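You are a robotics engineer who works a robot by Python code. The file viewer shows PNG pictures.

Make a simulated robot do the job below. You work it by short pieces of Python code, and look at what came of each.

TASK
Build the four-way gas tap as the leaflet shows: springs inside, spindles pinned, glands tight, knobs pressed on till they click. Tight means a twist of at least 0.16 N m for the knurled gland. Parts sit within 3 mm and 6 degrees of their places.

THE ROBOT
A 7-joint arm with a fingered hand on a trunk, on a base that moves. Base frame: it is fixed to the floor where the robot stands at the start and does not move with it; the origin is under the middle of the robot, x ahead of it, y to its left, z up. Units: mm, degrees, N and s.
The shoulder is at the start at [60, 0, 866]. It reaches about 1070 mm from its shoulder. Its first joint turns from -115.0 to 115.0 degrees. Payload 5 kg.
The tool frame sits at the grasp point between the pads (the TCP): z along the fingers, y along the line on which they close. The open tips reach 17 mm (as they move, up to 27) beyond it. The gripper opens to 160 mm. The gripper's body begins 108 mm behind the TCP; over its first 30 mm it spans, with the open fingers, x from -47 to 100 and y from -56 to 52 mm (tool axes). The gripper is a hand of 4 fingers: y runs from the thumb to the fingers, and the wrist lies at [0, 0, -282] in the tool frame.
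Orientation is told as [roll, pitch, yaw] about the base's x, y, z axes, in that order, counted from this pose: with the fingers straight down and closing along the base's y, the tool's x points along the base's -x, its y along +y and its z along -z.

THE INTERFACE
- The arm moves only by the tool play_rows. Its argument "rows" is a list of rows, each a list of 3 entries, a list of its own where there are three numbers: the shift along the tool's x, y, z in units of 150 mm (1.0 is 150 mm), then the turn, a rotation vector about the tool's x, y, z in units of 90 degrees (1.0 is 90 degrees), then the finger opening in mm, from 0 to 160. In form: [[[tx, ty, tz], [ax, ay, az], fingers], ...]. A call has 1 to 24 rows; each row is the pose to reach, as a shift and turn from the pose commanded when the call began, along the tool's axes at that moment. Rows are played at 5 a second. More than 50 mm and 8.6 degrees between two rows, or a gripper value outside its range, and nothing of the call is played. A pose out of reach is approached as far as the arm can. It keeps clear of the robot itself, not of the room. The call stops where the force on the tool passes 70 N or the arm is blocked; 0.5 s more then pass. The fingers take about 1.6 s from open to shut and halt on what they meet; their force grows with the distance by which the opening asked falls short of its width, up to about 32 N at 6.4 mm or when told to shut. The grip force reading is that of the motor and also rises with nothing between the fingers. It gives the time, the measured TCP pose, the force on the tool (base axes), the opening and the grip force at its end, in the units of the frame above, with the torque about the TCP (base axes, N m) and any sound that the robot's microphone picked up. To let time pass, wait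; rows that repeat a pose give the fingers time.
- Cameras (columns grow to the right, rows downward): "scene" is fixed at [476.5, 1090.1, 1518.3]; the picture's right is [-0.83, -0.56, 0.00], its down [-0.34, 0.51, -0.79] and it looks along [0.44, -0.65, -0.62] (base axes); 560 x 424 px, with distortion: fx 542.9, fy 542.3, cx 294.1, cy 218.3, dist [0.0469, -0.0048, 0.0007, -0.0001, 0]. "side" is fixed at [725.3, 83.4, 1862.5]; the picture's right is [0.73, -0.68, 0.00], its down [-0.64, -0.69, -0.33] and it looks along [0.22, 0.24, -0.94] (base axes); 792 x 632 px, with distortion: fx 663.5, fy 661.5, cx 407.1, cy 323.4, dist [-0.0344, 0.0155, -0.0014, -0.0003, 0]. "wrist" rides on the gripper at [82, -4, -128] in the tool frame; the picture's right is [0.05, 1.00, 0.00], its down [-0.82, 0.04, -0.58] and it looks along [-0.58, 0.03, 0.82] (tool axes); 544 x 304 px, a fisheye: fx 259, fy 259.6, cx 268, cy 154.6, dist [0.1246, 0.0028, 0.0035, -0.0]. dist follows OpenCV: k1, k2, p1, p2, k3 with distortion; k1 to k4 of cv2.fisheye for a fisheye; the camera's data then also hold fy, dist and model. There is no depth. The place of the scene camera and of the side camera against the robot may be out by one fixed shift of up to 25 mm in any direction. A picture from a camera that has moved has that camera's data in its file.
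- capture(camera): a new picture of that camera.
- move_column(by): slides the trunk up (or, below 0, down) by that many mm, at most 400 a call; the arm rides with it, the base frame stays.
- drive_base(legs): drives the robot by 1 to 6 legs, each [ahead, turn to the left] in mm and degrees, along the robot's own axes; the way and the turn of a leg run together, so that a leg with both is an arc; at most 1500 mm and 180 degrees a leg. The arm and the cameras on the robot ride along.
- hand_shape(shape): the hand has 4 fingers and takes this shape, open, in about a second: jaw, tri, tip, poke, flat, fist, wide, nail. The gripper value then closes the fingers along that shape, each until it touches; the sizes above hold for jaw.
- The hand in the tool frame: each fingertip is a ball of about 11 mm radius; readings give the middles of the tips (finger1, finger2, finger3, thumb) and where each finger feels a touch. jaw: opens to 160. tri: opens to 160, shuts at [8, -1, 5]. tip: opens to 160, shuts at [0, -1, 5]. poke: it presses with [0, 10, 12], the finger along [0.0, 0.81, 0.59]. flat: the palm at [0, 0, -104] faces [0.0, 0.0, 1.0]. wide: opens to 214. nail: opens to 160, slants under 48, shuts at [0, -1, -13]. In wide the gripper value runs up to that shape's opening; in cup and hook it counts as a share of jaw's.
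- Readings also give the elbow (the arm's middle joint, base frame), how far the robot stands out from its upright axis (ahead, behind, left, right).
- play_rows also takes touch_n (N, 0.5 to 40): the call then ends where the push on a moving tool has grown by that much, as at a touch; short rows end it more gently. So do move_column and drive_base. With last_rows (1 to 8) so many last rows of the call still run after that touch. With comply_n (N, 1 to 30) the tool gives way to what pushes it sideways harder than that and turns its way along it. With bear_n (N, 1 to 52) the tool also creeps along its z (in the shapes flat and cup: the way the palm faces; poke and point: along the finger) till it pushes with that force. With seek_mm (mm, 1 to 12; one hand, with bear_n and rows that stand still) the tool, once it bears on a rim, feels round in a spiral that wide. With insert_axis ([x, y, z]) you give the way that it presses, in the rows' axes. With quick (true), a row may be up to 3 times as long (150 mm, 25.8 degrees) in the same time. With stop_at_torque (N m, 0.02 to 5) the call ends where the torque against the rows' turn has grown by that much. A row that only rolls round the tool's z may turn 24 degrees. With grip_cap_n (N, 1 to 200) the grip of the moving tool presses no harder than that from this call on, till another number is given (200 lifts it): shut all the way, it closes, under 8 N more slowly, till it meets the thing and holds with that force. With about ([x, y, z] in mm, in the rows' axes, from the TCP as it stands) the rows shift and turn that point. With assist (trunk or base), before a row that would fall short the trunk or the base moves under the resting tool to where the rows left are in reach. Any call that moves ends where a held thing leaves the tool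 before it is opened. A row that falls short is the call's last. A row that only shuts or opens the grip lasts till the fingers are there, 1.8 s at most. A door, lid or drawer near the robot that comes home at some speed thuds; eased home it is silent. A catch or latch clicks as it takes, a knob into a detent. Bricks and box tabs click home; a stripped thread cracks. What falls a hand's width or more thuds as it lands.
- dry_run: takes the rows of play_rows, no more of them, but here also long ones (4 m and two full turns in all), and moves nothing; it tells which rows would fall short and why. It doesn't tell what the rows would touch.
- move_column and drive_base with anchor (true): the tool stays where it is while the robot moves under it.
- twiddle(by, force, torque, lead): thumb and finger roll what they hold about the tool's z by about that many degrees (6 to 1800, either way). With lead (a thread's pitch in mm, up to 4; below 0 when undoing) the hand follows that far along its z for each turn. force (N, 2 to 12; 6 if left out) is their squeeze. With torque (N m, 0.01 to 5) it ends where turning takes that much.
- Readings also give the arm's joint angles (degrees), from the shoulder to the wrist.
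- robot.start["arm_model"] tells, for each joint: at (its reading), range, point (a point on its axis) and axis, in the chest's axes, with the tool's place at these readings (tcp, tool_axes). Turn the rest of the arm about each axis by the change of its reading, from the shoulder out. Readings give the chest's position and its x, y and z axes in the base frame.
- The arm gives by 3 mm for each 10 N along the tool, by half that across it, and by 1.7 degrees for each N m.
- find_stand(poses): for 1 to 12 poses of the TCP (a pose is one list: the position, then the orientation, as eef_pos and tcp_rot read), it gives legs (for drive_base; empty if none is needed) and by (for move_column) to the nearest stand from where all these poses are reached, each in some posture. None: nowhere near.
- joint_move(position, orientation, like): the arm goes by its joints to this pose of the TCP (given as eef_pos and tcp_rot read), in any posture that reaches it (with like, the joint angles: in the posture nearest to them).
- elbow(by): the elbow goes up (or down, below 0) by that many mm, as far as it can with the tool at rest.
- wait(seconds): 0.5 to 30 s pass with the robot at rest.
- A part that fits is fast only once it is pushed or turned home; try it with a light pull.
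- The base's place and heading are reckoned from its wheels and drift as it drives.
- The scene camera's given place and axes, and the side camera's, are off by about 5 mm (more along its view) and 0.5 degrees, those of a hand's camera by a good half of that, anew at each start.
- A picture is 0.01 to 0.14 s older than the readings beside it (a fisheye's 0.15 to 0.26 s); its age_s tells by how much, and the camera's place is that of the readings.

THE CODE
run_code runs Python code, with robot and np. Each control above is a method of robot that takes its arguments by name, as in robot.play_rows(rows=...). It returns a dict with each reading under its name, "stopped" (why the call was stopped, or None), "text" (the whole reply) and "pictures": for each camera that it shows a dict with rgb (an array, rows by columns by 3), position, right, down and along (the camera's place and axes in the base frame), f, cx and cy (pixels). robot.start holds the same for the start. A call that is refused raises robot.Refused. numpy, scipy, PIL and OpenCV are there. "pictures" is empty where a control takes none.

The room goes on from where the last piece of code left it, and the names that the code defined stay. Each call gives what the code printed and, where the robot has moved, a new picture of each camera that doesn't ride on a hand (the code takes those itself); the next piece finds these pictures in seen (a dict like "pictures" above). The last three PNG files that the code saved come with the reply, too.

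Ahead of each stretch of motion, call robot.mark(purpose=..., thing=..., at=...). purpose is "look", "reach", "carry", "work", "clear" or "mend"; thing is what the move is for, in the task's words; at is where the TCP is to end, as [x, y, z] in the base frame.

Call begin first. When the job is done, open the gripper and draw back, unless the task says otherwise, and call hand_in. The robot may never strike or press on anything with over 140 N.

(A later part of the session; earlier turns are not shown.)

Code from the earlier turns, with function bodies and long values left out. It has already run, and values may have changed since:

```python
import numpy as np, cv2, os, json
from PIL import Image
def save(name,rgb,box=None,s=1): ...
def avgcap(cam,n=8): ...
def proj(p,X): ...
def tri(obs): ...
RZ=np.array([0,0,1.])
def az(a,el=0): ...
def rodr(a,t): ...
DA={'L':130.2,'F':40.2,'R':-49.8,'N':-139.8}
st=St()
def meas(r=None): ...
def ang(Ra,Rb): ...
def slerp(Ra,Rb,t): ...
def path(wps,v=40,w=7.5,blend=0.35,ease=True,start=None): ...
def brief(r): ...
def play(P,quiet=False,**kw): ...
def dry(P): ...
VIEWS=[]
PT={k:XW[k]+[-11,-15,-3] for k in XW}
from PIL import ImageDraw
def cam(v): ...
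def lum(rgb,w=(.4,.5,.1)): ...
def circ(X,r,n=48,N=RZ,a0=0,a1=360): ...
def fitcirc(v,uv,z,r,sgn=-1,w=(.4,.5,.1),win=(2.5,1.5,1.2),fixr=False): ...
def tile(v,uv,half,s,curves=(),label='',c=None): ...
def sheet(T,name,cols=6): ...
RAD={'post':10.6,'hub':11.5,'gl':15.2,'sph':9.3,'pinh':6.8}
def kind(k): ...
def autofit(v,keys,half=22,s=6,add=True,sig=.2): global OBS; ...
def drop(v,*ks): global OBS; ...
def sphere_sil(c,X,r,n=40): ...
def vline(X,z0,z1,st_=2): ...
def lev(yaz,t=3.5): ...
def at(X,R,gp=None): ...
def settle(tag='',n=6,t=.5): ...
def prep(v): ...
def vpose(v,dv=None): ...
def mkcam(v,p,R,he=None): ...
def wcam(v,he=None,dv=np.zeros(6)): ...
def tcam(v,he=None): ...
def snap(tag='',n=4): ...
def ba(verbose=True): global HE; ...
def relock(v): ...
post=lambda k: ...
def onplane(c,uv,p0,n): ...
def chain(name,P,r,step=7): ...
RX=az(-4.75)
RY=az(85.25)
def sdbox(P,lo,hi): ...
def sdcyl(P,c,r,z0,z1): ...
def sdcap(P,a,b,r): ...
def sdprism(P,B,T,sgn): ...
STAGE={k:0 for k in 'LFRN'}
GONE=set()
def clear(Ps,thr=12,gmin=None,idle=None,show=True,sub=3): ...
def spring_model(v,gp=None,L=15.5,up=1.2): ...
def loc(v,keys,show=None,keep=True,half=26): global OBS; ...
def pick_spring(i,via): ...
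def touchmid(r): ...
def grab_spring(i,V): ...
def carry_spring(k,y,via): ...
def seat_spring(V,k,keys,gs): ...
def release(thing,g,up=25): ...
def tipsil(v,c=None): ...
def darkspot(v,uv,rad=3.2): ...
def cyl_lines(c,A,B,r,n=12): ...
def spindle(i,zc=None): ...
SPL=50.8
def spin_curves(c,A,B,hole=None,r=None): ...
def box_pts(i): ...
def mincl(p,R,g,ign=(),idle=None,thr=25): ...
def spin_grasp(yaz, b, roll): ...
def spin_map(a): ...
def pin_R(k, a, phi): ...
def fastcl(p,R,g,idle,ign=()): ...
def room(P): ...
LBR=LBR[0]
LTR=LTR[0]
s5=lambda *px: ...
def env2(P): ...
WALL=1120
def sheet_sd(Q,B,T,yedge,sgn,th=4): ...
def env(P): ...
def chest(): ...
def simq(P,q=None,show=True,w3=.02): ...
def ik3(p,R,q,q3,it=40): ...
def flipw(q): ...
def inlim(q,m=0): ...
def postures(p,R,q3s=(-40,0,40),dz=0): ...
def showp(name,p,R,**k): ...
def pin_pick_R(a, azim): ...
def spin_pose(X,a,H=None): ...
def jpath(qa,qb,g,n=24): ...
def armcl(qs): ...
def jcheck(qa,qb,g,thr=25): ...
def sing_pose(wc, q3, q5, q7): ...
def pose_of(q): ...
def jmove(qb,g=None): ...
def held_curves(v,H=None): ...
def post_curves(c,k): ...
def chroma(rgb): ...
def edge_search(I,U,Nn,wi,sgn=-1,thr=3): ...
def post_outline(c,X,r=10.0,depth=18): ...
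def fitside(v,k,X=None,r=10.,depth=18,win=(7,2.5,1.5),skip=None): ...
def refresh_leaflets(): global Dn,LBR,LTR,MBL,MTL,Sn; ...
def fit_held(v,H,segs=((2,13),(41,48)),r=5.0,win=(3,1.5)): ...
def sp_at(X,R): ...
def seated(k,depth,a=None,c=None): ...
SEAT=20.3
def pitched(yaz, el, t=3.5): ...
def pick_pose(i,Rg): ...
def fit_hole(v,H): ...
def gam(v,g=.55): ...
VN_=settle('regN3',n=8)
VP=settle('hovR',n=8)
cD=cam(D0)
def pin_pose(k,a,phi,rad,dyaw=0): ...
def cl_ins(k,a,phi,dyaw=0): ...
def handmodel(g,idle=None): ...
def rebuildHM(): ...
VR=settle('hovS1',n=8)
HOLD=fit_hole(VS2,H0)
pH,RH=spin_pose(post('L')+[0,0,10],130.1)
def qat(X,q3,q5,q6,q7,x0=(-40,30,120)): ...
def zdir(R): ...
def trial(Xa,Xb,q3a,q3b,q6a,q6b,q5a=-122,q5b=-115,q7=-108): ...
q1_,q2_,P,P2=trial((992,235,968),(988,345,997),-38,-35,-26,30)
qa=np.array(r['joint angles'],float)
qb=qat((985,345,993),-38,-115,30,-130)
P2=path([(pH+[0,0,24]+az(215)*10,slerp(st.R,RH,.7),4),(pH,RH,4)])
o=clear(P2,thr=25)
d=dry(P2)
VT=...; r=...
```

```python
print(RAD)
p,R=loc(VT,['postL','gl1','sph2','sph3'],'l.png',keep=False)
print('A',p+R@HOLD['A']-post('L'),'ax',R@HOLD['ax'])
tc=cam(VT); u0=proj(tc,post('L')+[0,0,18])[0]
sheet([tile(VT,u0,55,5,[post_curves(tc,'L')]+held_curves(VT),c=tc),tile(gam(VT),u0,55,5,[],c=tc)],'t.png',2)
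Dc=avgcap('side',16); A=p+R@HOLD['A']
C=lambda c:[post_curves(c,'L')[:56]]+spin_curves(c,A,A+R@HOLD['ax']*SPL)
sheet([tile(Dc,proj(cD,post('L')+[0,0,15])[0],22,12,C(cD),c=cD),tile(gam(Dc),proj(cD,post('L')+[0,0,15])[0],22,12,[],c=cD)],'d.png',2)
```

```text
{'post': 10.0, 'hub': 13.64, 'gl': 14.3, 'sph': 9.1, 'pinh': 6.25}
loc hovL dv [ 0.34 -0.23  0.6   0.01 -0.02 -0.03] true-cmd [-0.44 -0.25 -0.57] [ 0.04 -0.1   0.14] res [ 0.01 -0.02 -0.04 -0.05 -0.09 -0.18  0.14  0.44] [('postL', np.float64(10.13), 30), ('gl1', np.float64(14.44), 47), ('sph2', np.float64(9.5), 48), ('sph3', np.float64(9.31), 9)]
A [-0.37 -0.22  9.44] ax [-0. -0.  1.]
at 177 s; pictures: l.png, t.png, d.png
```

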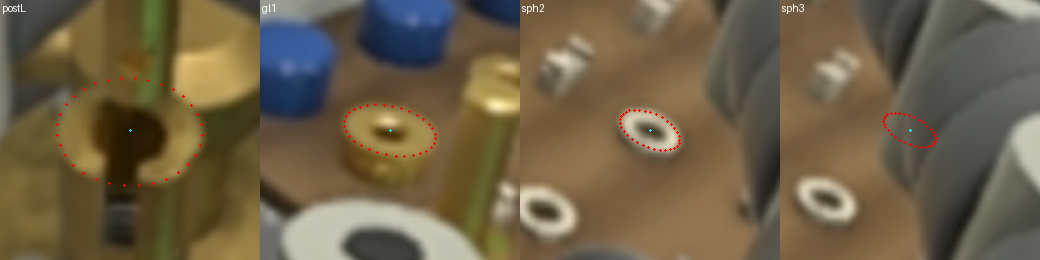

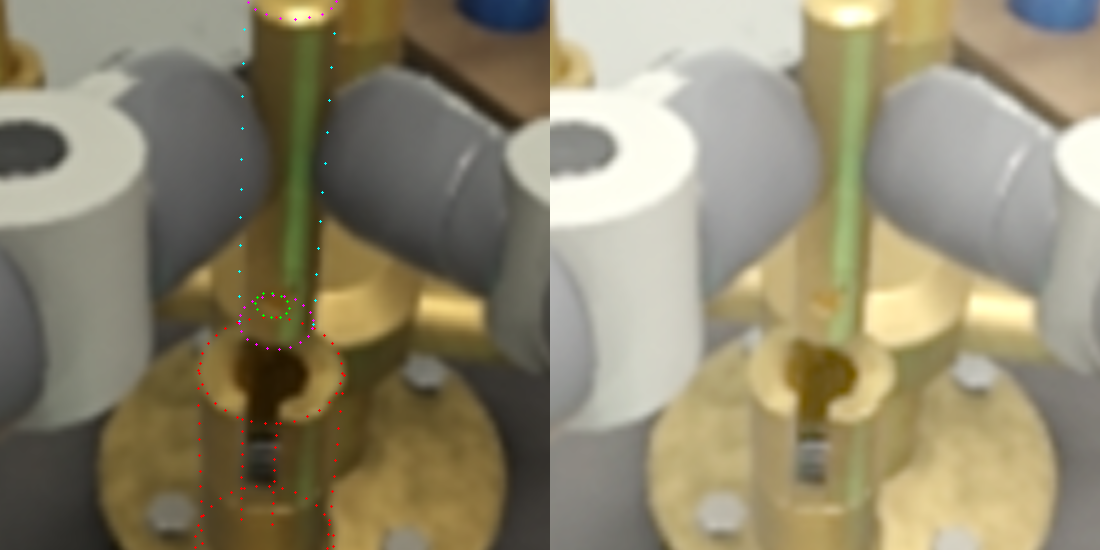

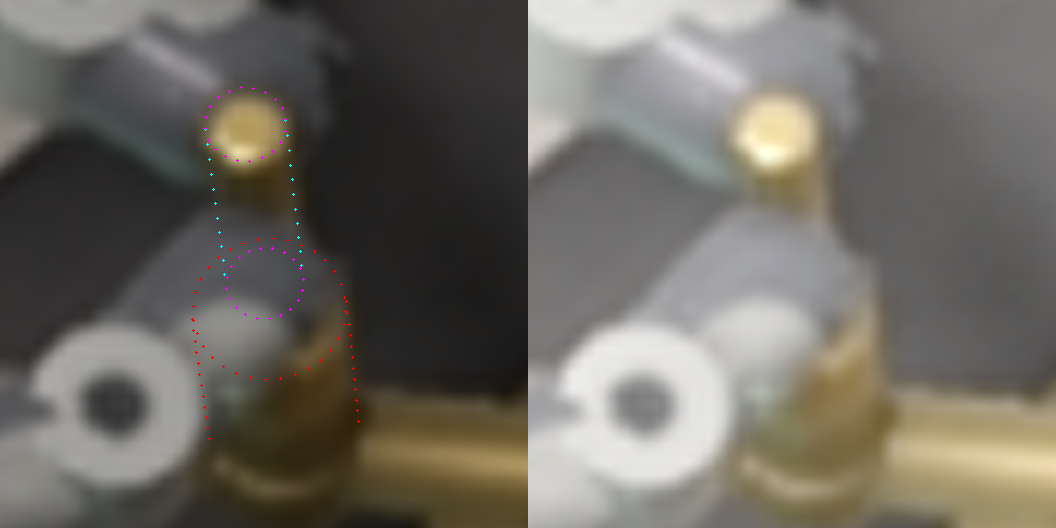

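```python
Rn=rodr(RZ,np.radians(-2))@st.R
X=post('L')+[.3,.3,.4]
wps=[(sp_at(X+[0,0,3.5],Rn),Rn,4),(sp_at(X+[0,0,-15],Rn),Rn,4)]
print(mincl(wps[1][0],Rn,22,ign=[('tip','postL')]))
robot.mark(purpose='carry',thing='spindle',at=[float(x) for x in wps[-1][0]])
P=path(wps,v=4,blend=.2)
r=play(P,touch_n=4)
if not r['stopped']:
    r=release('spindle',21); STAGE['L']=1
VM=settle('relL',n=10,t=.5)
p,R=loc(VM,['postL','gl1'],None,keep=False)
tc=cam(VM); u0=proj(tc,post('L')+[0,0,2])[0]
T=[tile(VM,u0,40,7,[post_curves(tc,'L')]+seated('L',SEAT+.7,c=tc),c=tc),tile(gam(VM),u0,40,7,[],c=tc)]
sheet(T,'t.png',2); brief(st.r); save('w.png',VM['rgb'],s=2)
```

```text
[('thumb-leaflet', 9.4), ('thumb-postL', 21.8), ('fing-postL', 24.3)]
err [-0.34  0.15 -0.28] 0.38
clock: 178.8 | eef_pos: [959.9, 396.8, 899.4] | tcp_rot: [-0.8, 83.4, 134.2] | force: [-0.3, 0.1, -0.2] | moment: [-0.01, 0.01, -0.01] | grip_width: 9.2 | finger_force: 13.9 | fingertips: [[31.1, 94.8, 3.1], [0.1, 11.6, 4.9], [-30.5, 95.4, 4.5], [-0.1, -15.5, 2.8]] | touch: [-, [-0.1, 4.9, 6.4], -, [0.2, -5.2, 5.9]] | joint angles: [-60.7, 49.1, -21.9, 134.8, -116.9, 79.2, -109.4] | joints allow a turn about the tool's z of: [320.0, -70.0]
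loc relL dv [ 0.07 -0.66  1.14 -0.06 -0.03  0.02] true-cmd [-1.04  0.24  0.32] [ 0.01 -0.07 -0.09] res [ 0.02  0.   -0.02 -0.09] [('postL', np.float64(10.11), 24), ('gl1', np.float64(14.44), 47)]
clock: 180.6 | eef_pos: [959.9, 396.9, 899.3] | tcp_rot: [-0.7, 83.1, 134.5] | force: [-0.7, 0.3, -0.1] | mean force: [0.19, -0.13, 0.21] | moment: [0.02, 0.01, 0.04] | grip_width: 21.6 | finger_force: 0.1 | fingertips: [[29.3, 123.1, -12.7], [0.1, 21.0, 5.7], [-30.4, 123.8, -14.5], [-0.2, -23.2, 4.1]] | joint angles: [-60.7, 49.1, -21.9, 134.8, -116.9, 79.2, -109.5]
at 181 s; pictures: scene, side, t.png, w.png
```

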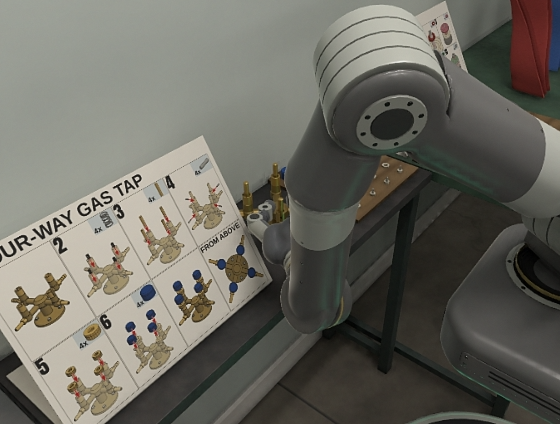

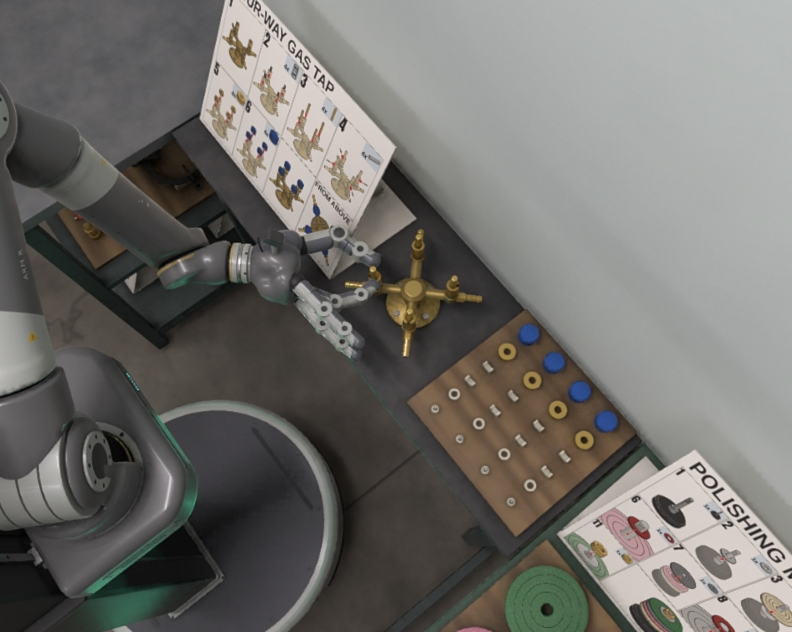

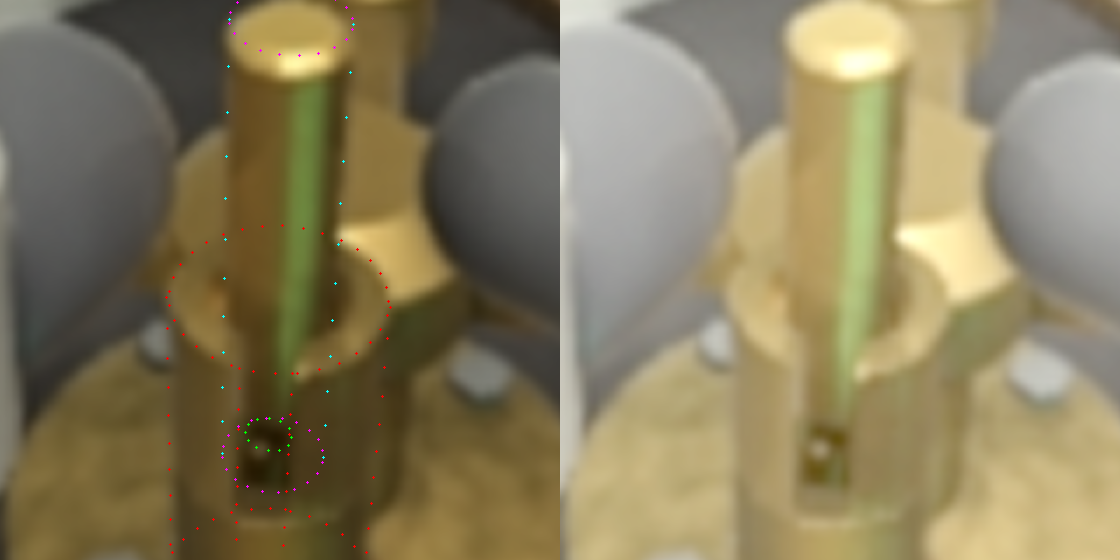

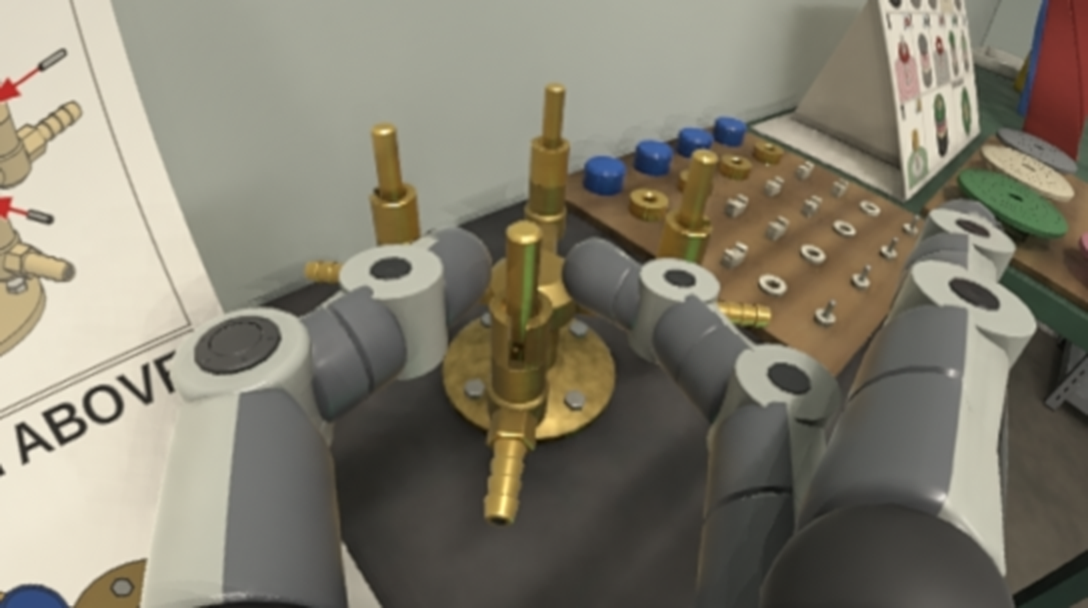

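```python
def brightspot(v,uv,rad=3.0):
    w=dict(v); w['rgb']=255-v['rgb']; return darkspot(w,uv,rad)
T=[]
for v in [x for x in VIEWS if x['tag'] in('hovS1','liftS1','spr4 near','spr3 near','spr2 near','spr1 near','inR','hovR')]:
    c=cam(v)
    for i in(1,2,3,4):
        q=PT[f'pinh{i}']; uv=proj(c,q)[0]; D=np.linalg.norm(c['position']-q)
        if 15<uv[0]<530 and 15<uv[1]<290 and D<260 and (q-c['position'])@c['along']>0:
            if v['tag'] in('hovS1','liftS1') and i>2: continue
            T.append(tile(v,proj(c,q+[0,0,5])[0],14,9,[circ(q,6.3,20),circ(q+[0,0,12],2,10)],v['tag']+' %d'%i,c=c))
sheet(T,'t.png',6)
def rpt(x,y,z): return RX*x+RY*y+[0,0,z]
L=lambda a,b,n=30: np.array([np.array(a)+(np.array(b)-np.array(a))*t for t in np.linspace(0,1,n)])
T=[]
for v in(VR,VM,VP):
    c=cam(v); im=Image.fromarray(gam(v)['rgb']).resize((1088,608),Image.LANCZOS); d=ImageDraw.Draw(im)
    for C,col in((L(rpt(828,20,784),rpt(828,700,784),70),'red'),(L(rpt(1120,20,784),rpt(1120,700,784),70),'cyan'),(L(LBR,LTR),'magenta')):
        m=(C-c['position'])@c['along']>10
        for x,y in proj(c,C[m])*2+.5: d.ellipse([x-1.5,y-1.5,x+1.5,y+1.5],fill=col)
    T.append(im)
sheet(T[:2],'w.png',1); T[2].save('l.png'); print(room(LBR),room(LTR),WALL)
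```

```text
[[887.95 550.57 784.93]] [[1037.84  549.48 1046.3 ]] 1120
at 181 s; pictures: t.png, w.png, l.png
```

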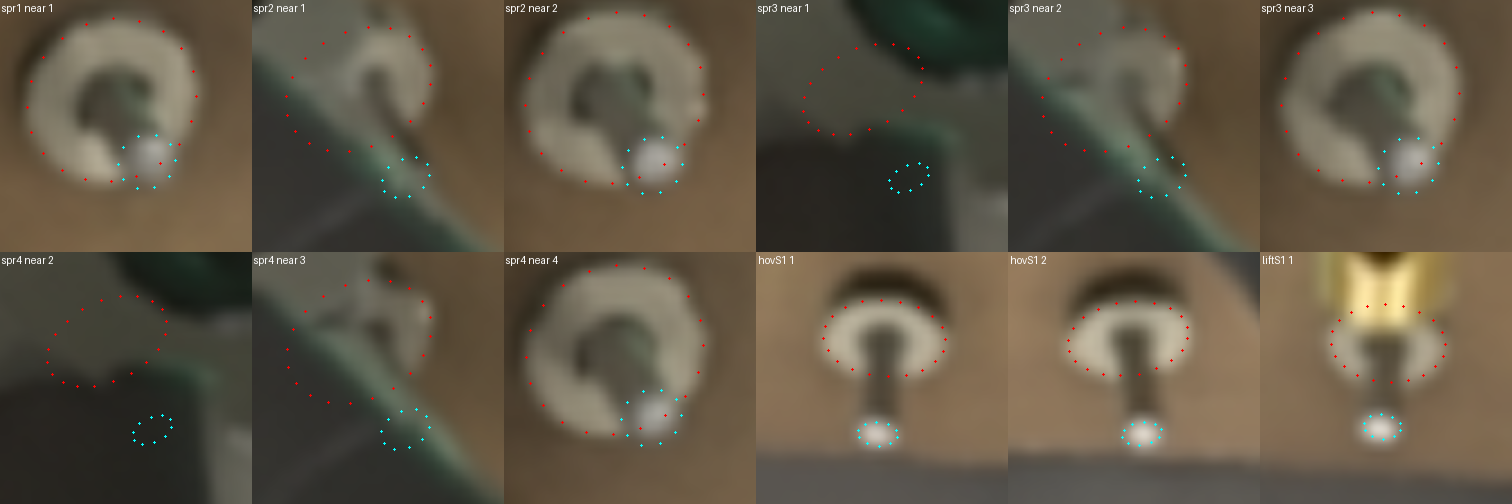

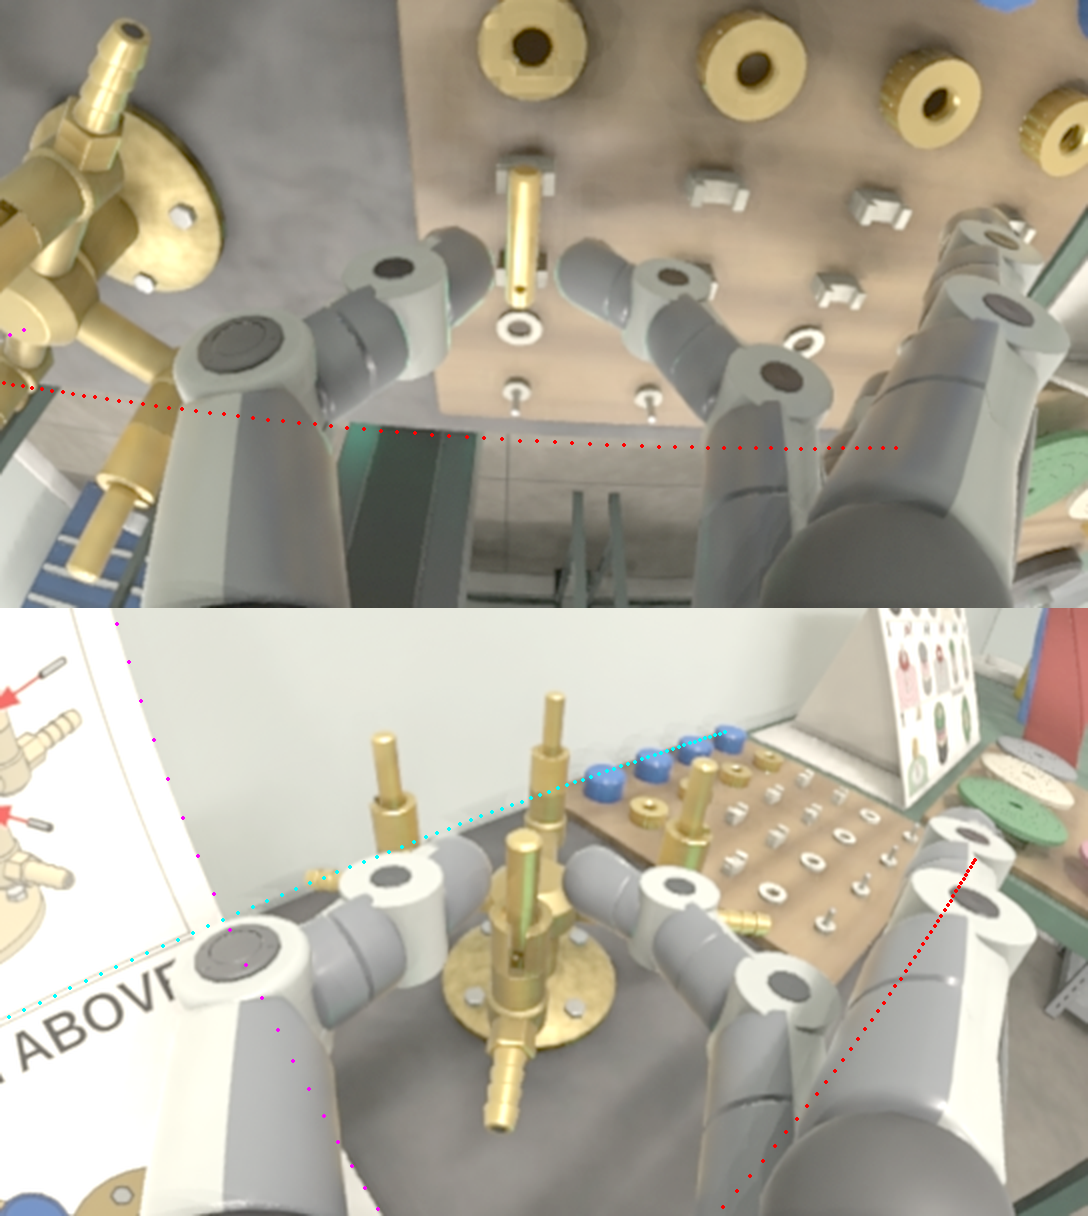

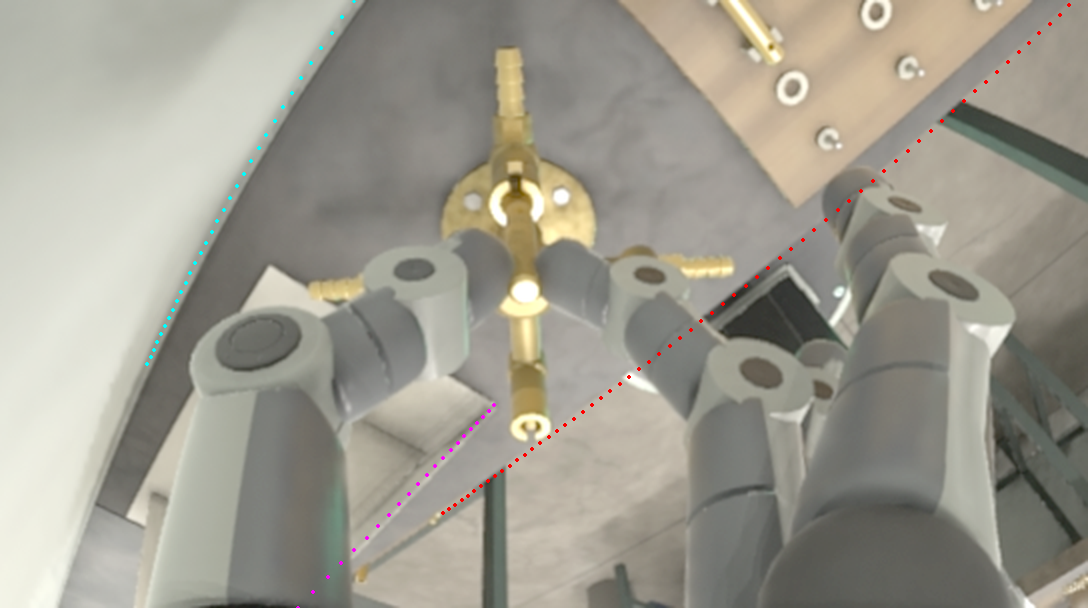

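```python
_env1=env
def env(P):
    E=_env1(P); E['table']=sdbox(P,[831,12,750],[1200,980,783.5])
    for i in(1,2,3,4):
        if f'pin{i}' in E: q=PT[f'pinh{i}']; E[f'pin{i}']=sdcyl(P,q,2,789,q[2]+12)
    return E
PG=10.2
def pin_pick(i,a,h,roll=3.5):
    R=pin_pick_R(a,h); R=rodr(np.cross(R[:,1],RZ),np.radians(roll))@R
    return at(PT[f'pinh{i}']+[0,0,PG],R),R
def cl_pick(i,a,h):
    p,R=pin_pick(i,a,h); ig=[('tip',f'pin{i}'),('tip',f'cup{i}'),('tip','board'),('tip','table')]
    return fastcl(p,R,12,125,ig),fastcl(p,R,4,90,ig)
p,R=pin_pick(1,-85,125); print(R)
for a in(-80,-85,-90):
    print(a,[(h,)+sum(cl_pick(1,a,h),()) for h in(118,121,124,127,130,133,136)])
GONE.add('pin1')
for i in(3,4):
  for a,hs in((-45,(55,70,85,100,115)),(-35,(55,70,85,100,115)),(45,(215,230,245,260,275)),(55,(215,230,245,260,275))):
    print(i,a,[(h,)+min(cl_pick(i,a,h)) for h in hs])
GONE.discard('pin1')
p,R=pin_pick(1,-85,127); showp('pick1',p,R,q3s=(-45,-30,-15,0))
```

```text
[[ 0.1  -0.82  0.57]
 [-0.04 -0.57 -0.82]
 [ 0.99  0.06 -0.09]]
-80 [(118, 1.3, 'thumb-nozN', 1.4, 'thumb-nozN'), (121, 2.3, 'thumb-nozN', 2.5, 'thumb-nozN'), (124, 2.9, 'thumb-board', 3.1, 'thumb-board'), (127, 2.9, 'thumb-board', 3.1, 'thumb-board'), (130, 2.9, 'thumb-board', 3.1, 'thumb-board'), (133, 2.9, 'thumb-board', 0.2, 'idle-table'), (136, 2.9, 'thumb-board', -3.3, 'idle-table')]
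-85 [(118, -8.0, 'body-table', -8.0, 'body-table'), (121, -4.1, 'body-table', -4.1, 'body-table'), (124, 0.1, 'body-table', 0.1, 'body-table'), (127, 1.0, 'thumb-board', 1.2, 'thumb-board'), (130, 1.0, 'thumb-board', 1.2, 'thumb-board'), (133, 1.0, 'thumb-board', -1.7, 'idle-table'), (136, 1.0, 'thumb-board', -5.3, 'idle-table')]
-90 [(118, -16.8, 'body-table', -16.8, 'body-table'), (121, -11.9, 'body-table', -11.9, 'body-table'), (124, -6.8, 'body-table', -6.8, 'body-table'), (127, -2.4, 'body-table', -2.4, 'body-table'), (130, -1.0, 'body-table', -1.0, 'body-table'), (133, -0.9, 'thumb-board', -3.6, 'idle-table'), (136, -0.9, 'thumb-board', -7.3, 'idle-table')]
3 -45 [(55, 3.6, 'idle-table'), (70, 9.7, 'thumb-cup3'), (85, 11.0, 'thumb-cup3'), (100, 14.6, 'thumb-board'), (115, 14.6, 'thumb-board')]
3 -35 [(55, 5.0, 'idle-table'), (70, 12.1, 'thumb-cup3'), (85, 12.7, 'thumb-cup3'), (100, 15.8, 'thumb-cup3'), (115, 17.0, 'thumb-board')]
3 45 [(215, 8.8, 'thumb-pin4'), (230, 7.7, 'cam-wheels'), (245, 3.6, 'cam-wheels'), (260, 3.6, 'cam-wheels'), (275, 3.2, 'cam-mop')]
3 55 [(215, 2.5, 'thumb-pin4'), (230, -7.2, 'cam-wheels'), (245, -24.5, 'cam-wheels'), (260, -24.5, 'cam-wheels'), (275, -9.8, 'cam-mop')]
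4 -45 [(55, 3.6, 'idle-table'), (70, 9.7, 'thumb-cup4'), (85, 11.0, 'thumb-cup4'), (100, 14.6, 'thumb-board'), (115, 13.9, 'idle-wheels')]
4 -35 [(55, 5.1, 'idle-table'), (70, 12.1, 'thumb-cup4'), (85, 12.7, 'thumb-cup4'), (100, 15.8, 'thumb-cup4'), (115, 9.6, 'idle-wheels')]
4 45 [(215, 3.6, 'cam-wheels'), (230, 3.6, 'cam-wheels'), (245, 3.6, 'cam-wheels'), (260, 3.6, 'cam-wheels'), (275, -1.2, 'idle-wheels')]
4 55 [(215, -24.6, 'cam-wheels'), (230, -24.6, 'cam-wheels'), (245, -24.6, 'cam-wheels'), (260, -24.6, 'cam-wheels'), (275, -10.6, 'idle-wheels')]
pick1 [-77,99,-45,137,82,-32,148] [-77,99,-45,137,-115,32,-49] [-48,77,-30,137,90,-73,144] [-48,77,-30,137,-130,73,-76] [-27,68,-15,137,94,-99,145] [-27,68,-15,137,-146,99,-95] [-6,66,0,137,98,-121,147] X[-6,66,0,137,-166,121,-116]
at 181 s; pictures: none, as the robot has not moved
```

```python
X,e=tri([(cam(VM),np.array([500.5,516])/2-.25),(cam(VT),np.array([492.5,546])/2-.25)]); print('nozL tip',X,e,np.linalg.norm((X-post('L'))[:2]))
T=[]
for v,k in((VM,'L'),(VM,'N'),(VR,'R'),(VN_,'N'),(VP,'N'),(VP,'R')):
    c=cam(v); d=az(DA[k]); A=post(k)-[0,0,45]+d*12; B=post(k)-[0,0,45]+d*52
    T.append(tile(v,proj(c,(A+B)/2+d*6)[0],40,5,[cyl_lines(c,A,B,5.5),circ(B,5,16,d)],k,c=c))
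sheet(T,'t.png',3)
# hand model on the side and scene pictures
Dc=avgcap('side',12); Sc=avgcap('scene',12)
p,R=vpose(VM); nm,C,r=handmodel(21,[125]); Cw=p+C@R.T
def hand_ov(v,c,half,s):
    return tile(v,proj(c,p+R@[0,20,-90])[0],half,s,[np.concatenate([sphere_sil(c,x,rr)[::3] for x,rr,n in zip(Cw,r,nm) if n in sel]) for sel in(('thumb','tipT'),('body','box','cam'))],c=c)
sheet([hand_ov(Dc,cD,95,6),tile(gam(Dc),proj(cD,p+R@[0,20,-90])[0],95,6,[],c=cD)],'d.png',2)
```

```text
nozL tip [931.64 431.2  843.11] [array([-0.41, -0.22]), array([0.36, 0.22])] 51.58954673685141
at 181 s; pictures: t.png
```

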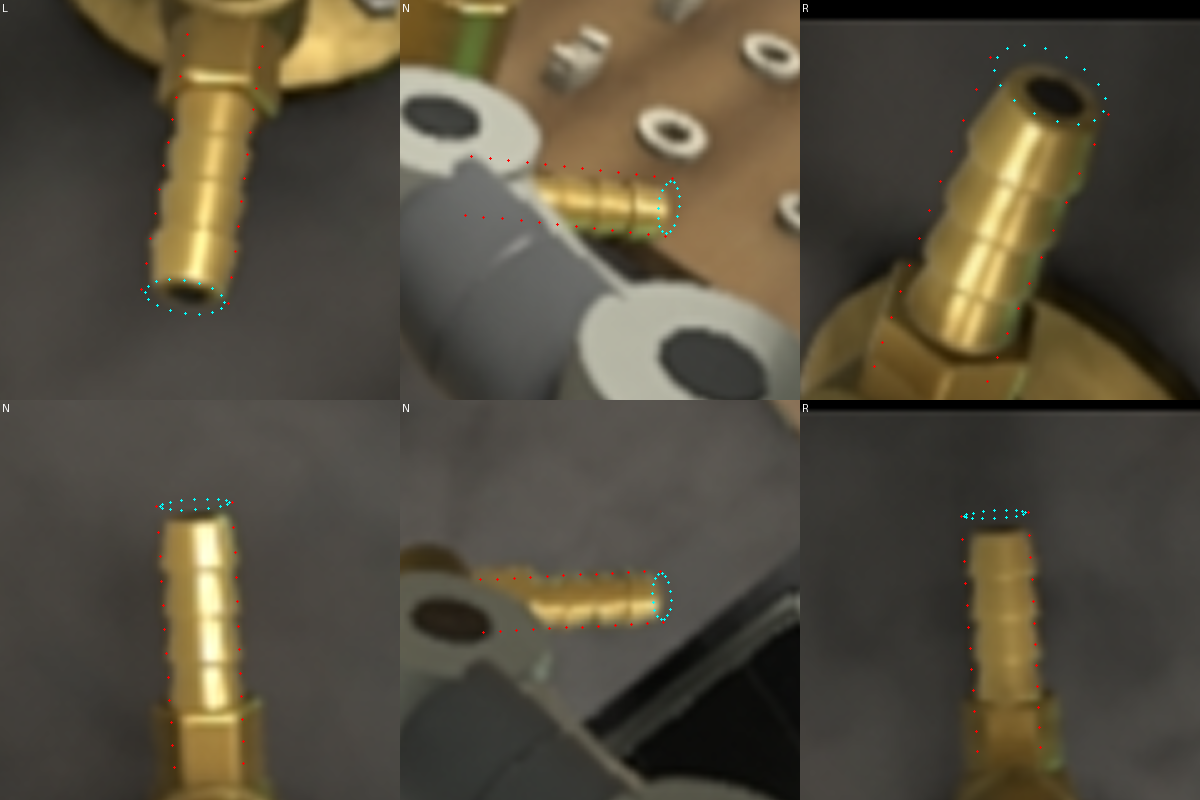

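```python
sheet([hand_ov(Dc,cD,80,4.5),tile(gam(Dc),proj(cD,p+R@[0,20,-90])[0],80,4.5,[],c=cD)],'d.png',2)
tc=tcam(VM); nm=np.array(nm)
im=tile(gam(VM),np.array([160,190.]),120,4,[np.concatenate([sphere_sil(tc,x,rr)[::2] for x,rr,n in zip(C,r,nm) if n in sel]) for sel in(('thumb',),('tipT',))],c=tc); im.save('t.png')
```

```text
at 181 s; pictures: d.png, t.png
```

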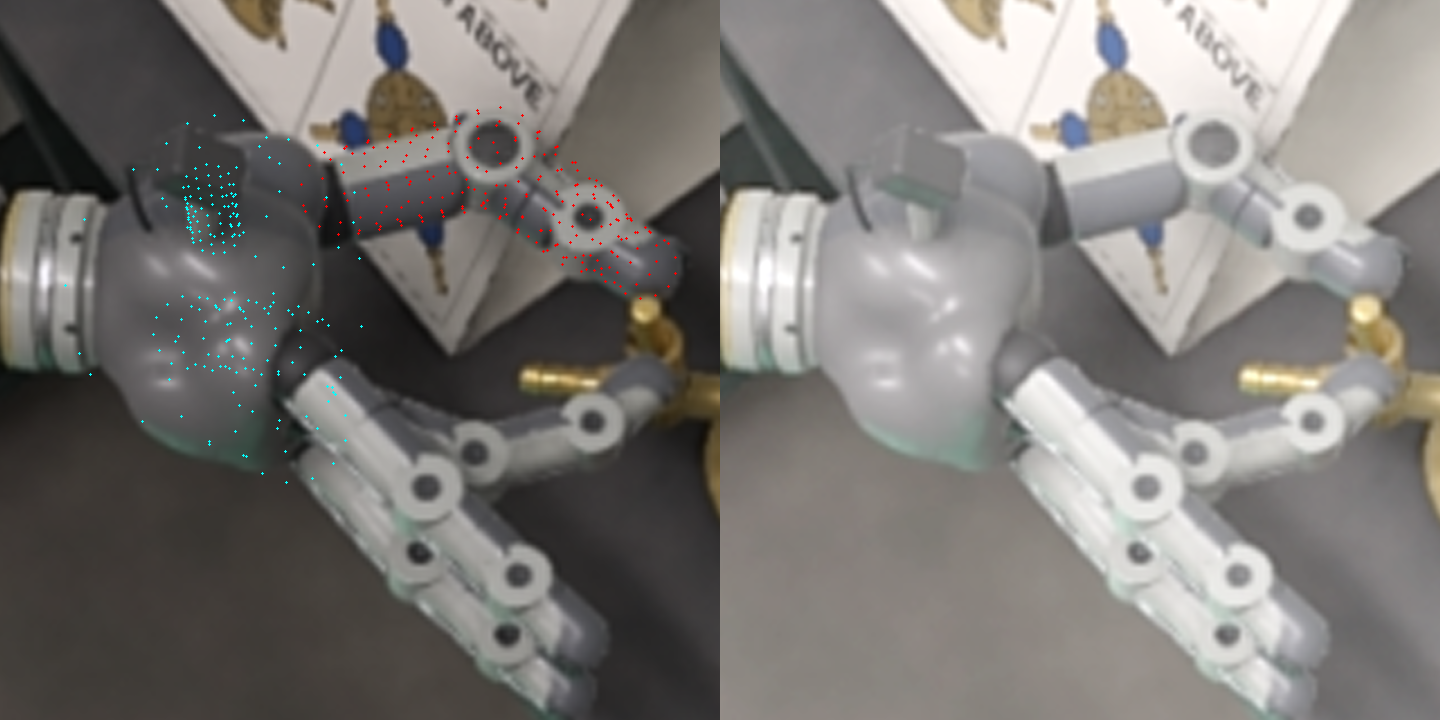

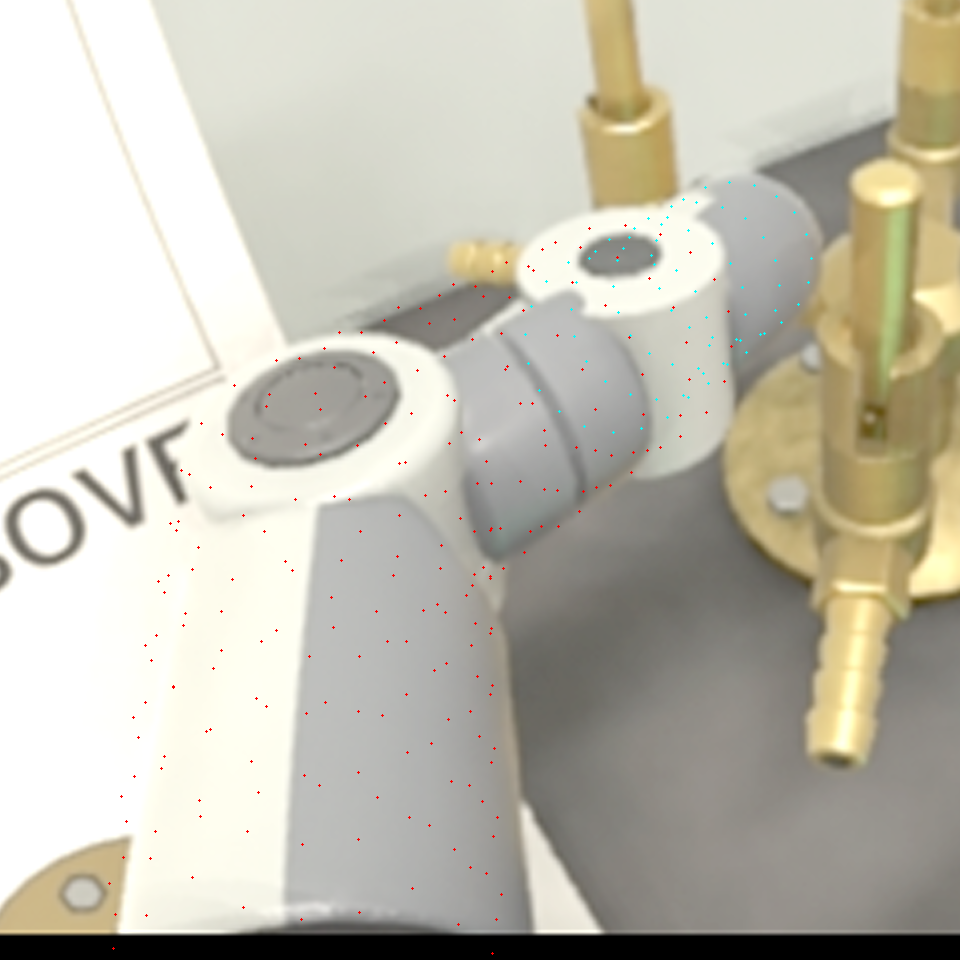

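```python
GPP=np.array([0,-1.3,4.6])
def pin_pick(i,a,h,roll=3.5):
    R=pin_pick_R(a,h); R=rodr(np.cross(R[:,1],RZ),np.radians(roll))@R
    return at(PT[f'pinh{i}']+[0,0,PG],R,GPP),R
pk,Rk=pin_pick(1,-82,128); print(pk,Rk)
hov=pk+az(150)*24+[0,0,3]
w1=(st.p+az(140)*22+[0,0,6],st.R,22)
w2=(np.array([875,345,895.]),slerp(st.R,Rk,.4),20)
w3=(np.array([838,250,835.]),Rk,18)
P=path([w1,w2,w3,(hov+az(165)*16+[0,0,2],Rk,18),(hov,Rk,18)],v=32)
clear(P,thr=16,idle=[125]); print(len(P),dry(P)); Q=simq(P); print(armcl(Q))
sp,sR=st.p,st.R; st.p,st.R=hov,Rk; clear(path([(pk,Rk,16)],v=5),thr=10,idle=[125]); st.p,st.R=sp,sR
```

```text
[899.96 187.7  805.93] [[ 0.13 -0.79  0.6 ]
 [-0.07 -0.61 -0.79]
 [ 0.99  0.06 -0.14]]
clear: tipF-postL 6.2@0, tipT-postL 6.4@1, tipT-board 6.4@11, thumb-board 7.3@11, thumb-table 10.6@11, tipF-board 10.8@11, tipT-cup1 11.1@11, tipT-pin1 11.9@11, tipT-table 12.0@11, thumb-nozN 12.4@11, thumb-leaflet 13.1@0, tipF-table 14.8@11
12 would fall short: row 6, 7, 8 (row 6: joint 4 at its end (1 is at the shoulder); short by 20.0 mm and 1.0 degrees; another posture of the arm reaches the last pose; with assist the robot looks for a place from which the rows are in reach)
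fingertips at the last pose, as now bent (base frame): [[779.0, 132.0, 848.0], [866.0, 182.0, 809.0], [769.0, 137.0, 789.0], [900.0, 211.0, 807.0]]
0 [-68, 50, -27, 136, -111, 74, -108, 0]
3 [-69, 51, -26, 145, -112, 73, -99, 0]
6 [-69, 64, -29, 147, -113, 64, -81, 21]
9 [-69, 82, -35, 145, -121, 52, -60, 0]
11 [-67, 86, -39, 142, -124, 49, -57, 0]
{}
clear: thumb-board 2.0@6, tipT-board 3.4@6, tipT-cup1 4.2@5, tipT-pin1 5.2@4, tipF-board 6.1@6, tipF-cup1 6.6@6, tipF-pin1 6.8@6, thumb-nozN 7.4@4, thumb-table 7.7@6, tipT-table 9.1@6, body-table 10.0@6
at 181 s; pictures: scene, side
```

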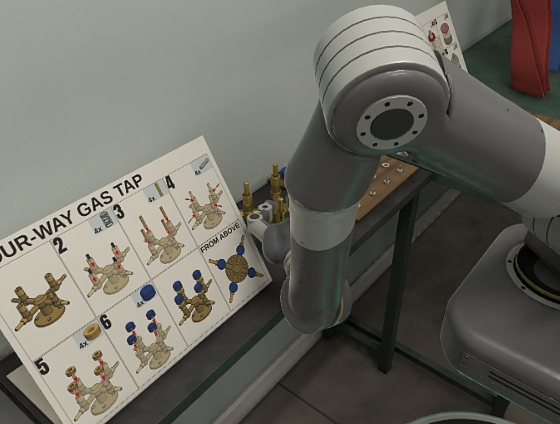

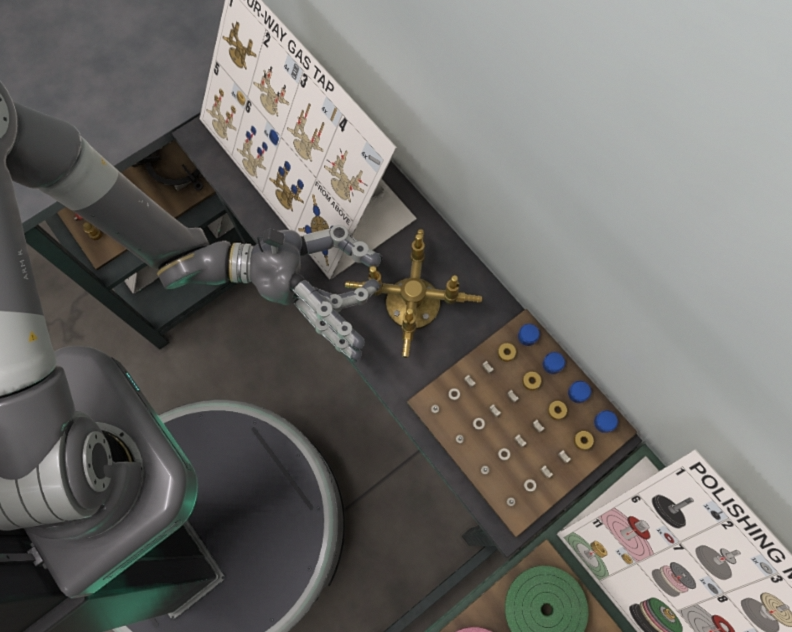

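```python
robot.mark(purpose='clear',thing='spindle',at=[float(x) for x in st.p+[0,0,55]])
r=robot.move_column(by=55); st.r=r; print(r['text']); pm,Rm=meas(r); print(pm-st.p)
st.p=st.p+[0,0,55]
w2=(np.array([885,325,925.]),slerp(st.R,Rk,.5),20)
w3=(np.array([858,228,840.]),Rk,18)
P=path([w2,w3,(hov+az(165)*16+[0,0,3],Rk,18),(hov,Rk,18)],v=32)
clear(P,thr=16,idle=[125]); print(len(P),dry(P)); Q=simq(P); print(armcl(Q))
```

```text
clock: 181.9
eef_pos: [960.2, 397.4, 954.3]
tcp_rot: [-0.6, 83.1, 134.5]
force: [-0.3, 0.0, -0.1]
moment: [0.02, 0.03, 0.0]
grip_width: 21.7
finger_force: 0.1
shape: tip
fingertips: [[29.8, 124.2, -15.4], [0.1, 21.0, 5.7], [-30.6, 123.8, -14.9], [-0.2, -23.2, 4.1]]
joint angles: [-61.1, 49.2, -22.3, 134.8, -116.6, 78.8, -109.3]
elbow: [665.6, 658.9, 1365.5]
trunk travel left (down, up): [-749.0, 241.0]
robot x, y, heading: [422.0, 404.2, -4.2]
stands out: [575.0, 302.0, 352.0, 345.0]
chest position: [419.7, 408.1, 1140.5]
chest axes: [[0.9972, -0.0752, 0.0], [0.0752, 0.9972, -0.0002], [0.0, 0.0002, 1.0]]
[-0.04  0.75 54.62]
clear: tipT-board 6.4@10, thumb-board 7.3@10, thumb-table 10.6@10, tipF-board 10.8@10, tipT-cup1 11.1@10, tipT-pin1 11.9@10, tipT-table 12.0@10, thumb-nozN 12.4@10, tipF-table 14.8@10
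11 every row is in reach
fingertips at the last pose, as now bent (base frame): [[777.0, 133.0, 848.0], [866.0, 182.0, 809.0], [769.0, 137.0, 789.0], [900.0, 211.0, 807.0]]
0 [-68, 52, -29, 136, -112, 72, -105, 0]
3 [-69, 60, -29, 144, -113, 67, -90, 0]
6 [-69, 77, -31, 142, -114, 57, -71, 0]
9 [-68, 93, -34, 136, -116, 48, -57, 0]
10 [-68, 94, -35, 135, -116, 47, -57, 0]
{}
at 182 s; pictures: scene, side
```

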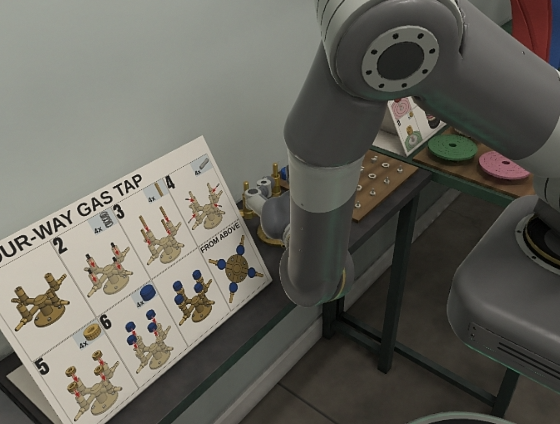

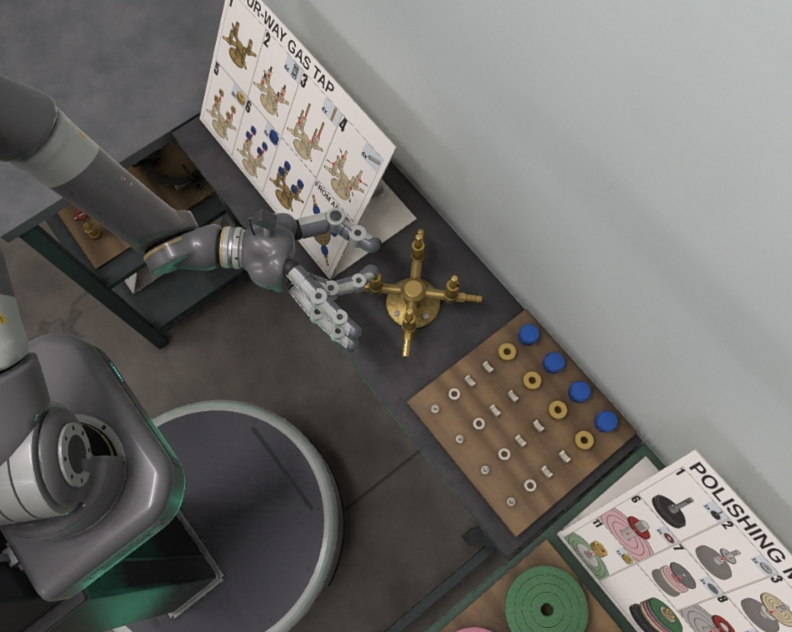

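```python
hov=pk+az(150)*24+[0,0,4]
P=path([w2,w3,(hov+az(165)*16+[0,0,3],Rk,18),(hov,Rk,18)],v=27)
robot.mark(purpose='reach',thing='pin',at=[float(x) for x in pk])
r=play(P)
VA=settle('hovP1',n=10); save('w.png',VA['rgb'],s=2)
p,R=loc(VA,['pinh1','pinh2','sph2','sph3'],'l.png',keep=False)
```

```text
err [-0.37 -2.    1.17] 0.27
clock: 185.0 | eef_pos: [878.8, 197.7, 811.1] | tcp_rot: [22.6, 81.4, 150.2] | force: [-0.3, 0.1, -0.5] | moment: [-0.02, -0.01, 0.0] | grip_width: 18.1 | finger_force: 0.1 | fingertips: [[29.8, 124.2, -15.4], [-0.2, 20.7, 6.1], [-30.6, 125.3, -15.2], [-0.4, -22.0, 3.5]] | joint angles: [-44.6, 80.5, -23.0, 135.3, -131.8, 78.0, -76.0] | joints allow a turn about the tool's z of: [280.0, -120.0]
loc hovP1 dv [-0.67 -0.16 -0.01 -0.02 -0.01 -0.02] true-cmd [-0.99 -1.06  0.13] [ 0.14 -0.15 -0.15] res [-0.    0.01 -0.01  0.07  0.05 -0.02 -0.   -0.06] [('pinh1', np.float64(6.42), 22), ('pinh2', np.float64(6.43), 46), ('sph2', np.float64(9.24), 48), ('sph3', np.float64(9.19), 48)]
at 185 s; pictures: scene, side, w.png, l.png
```

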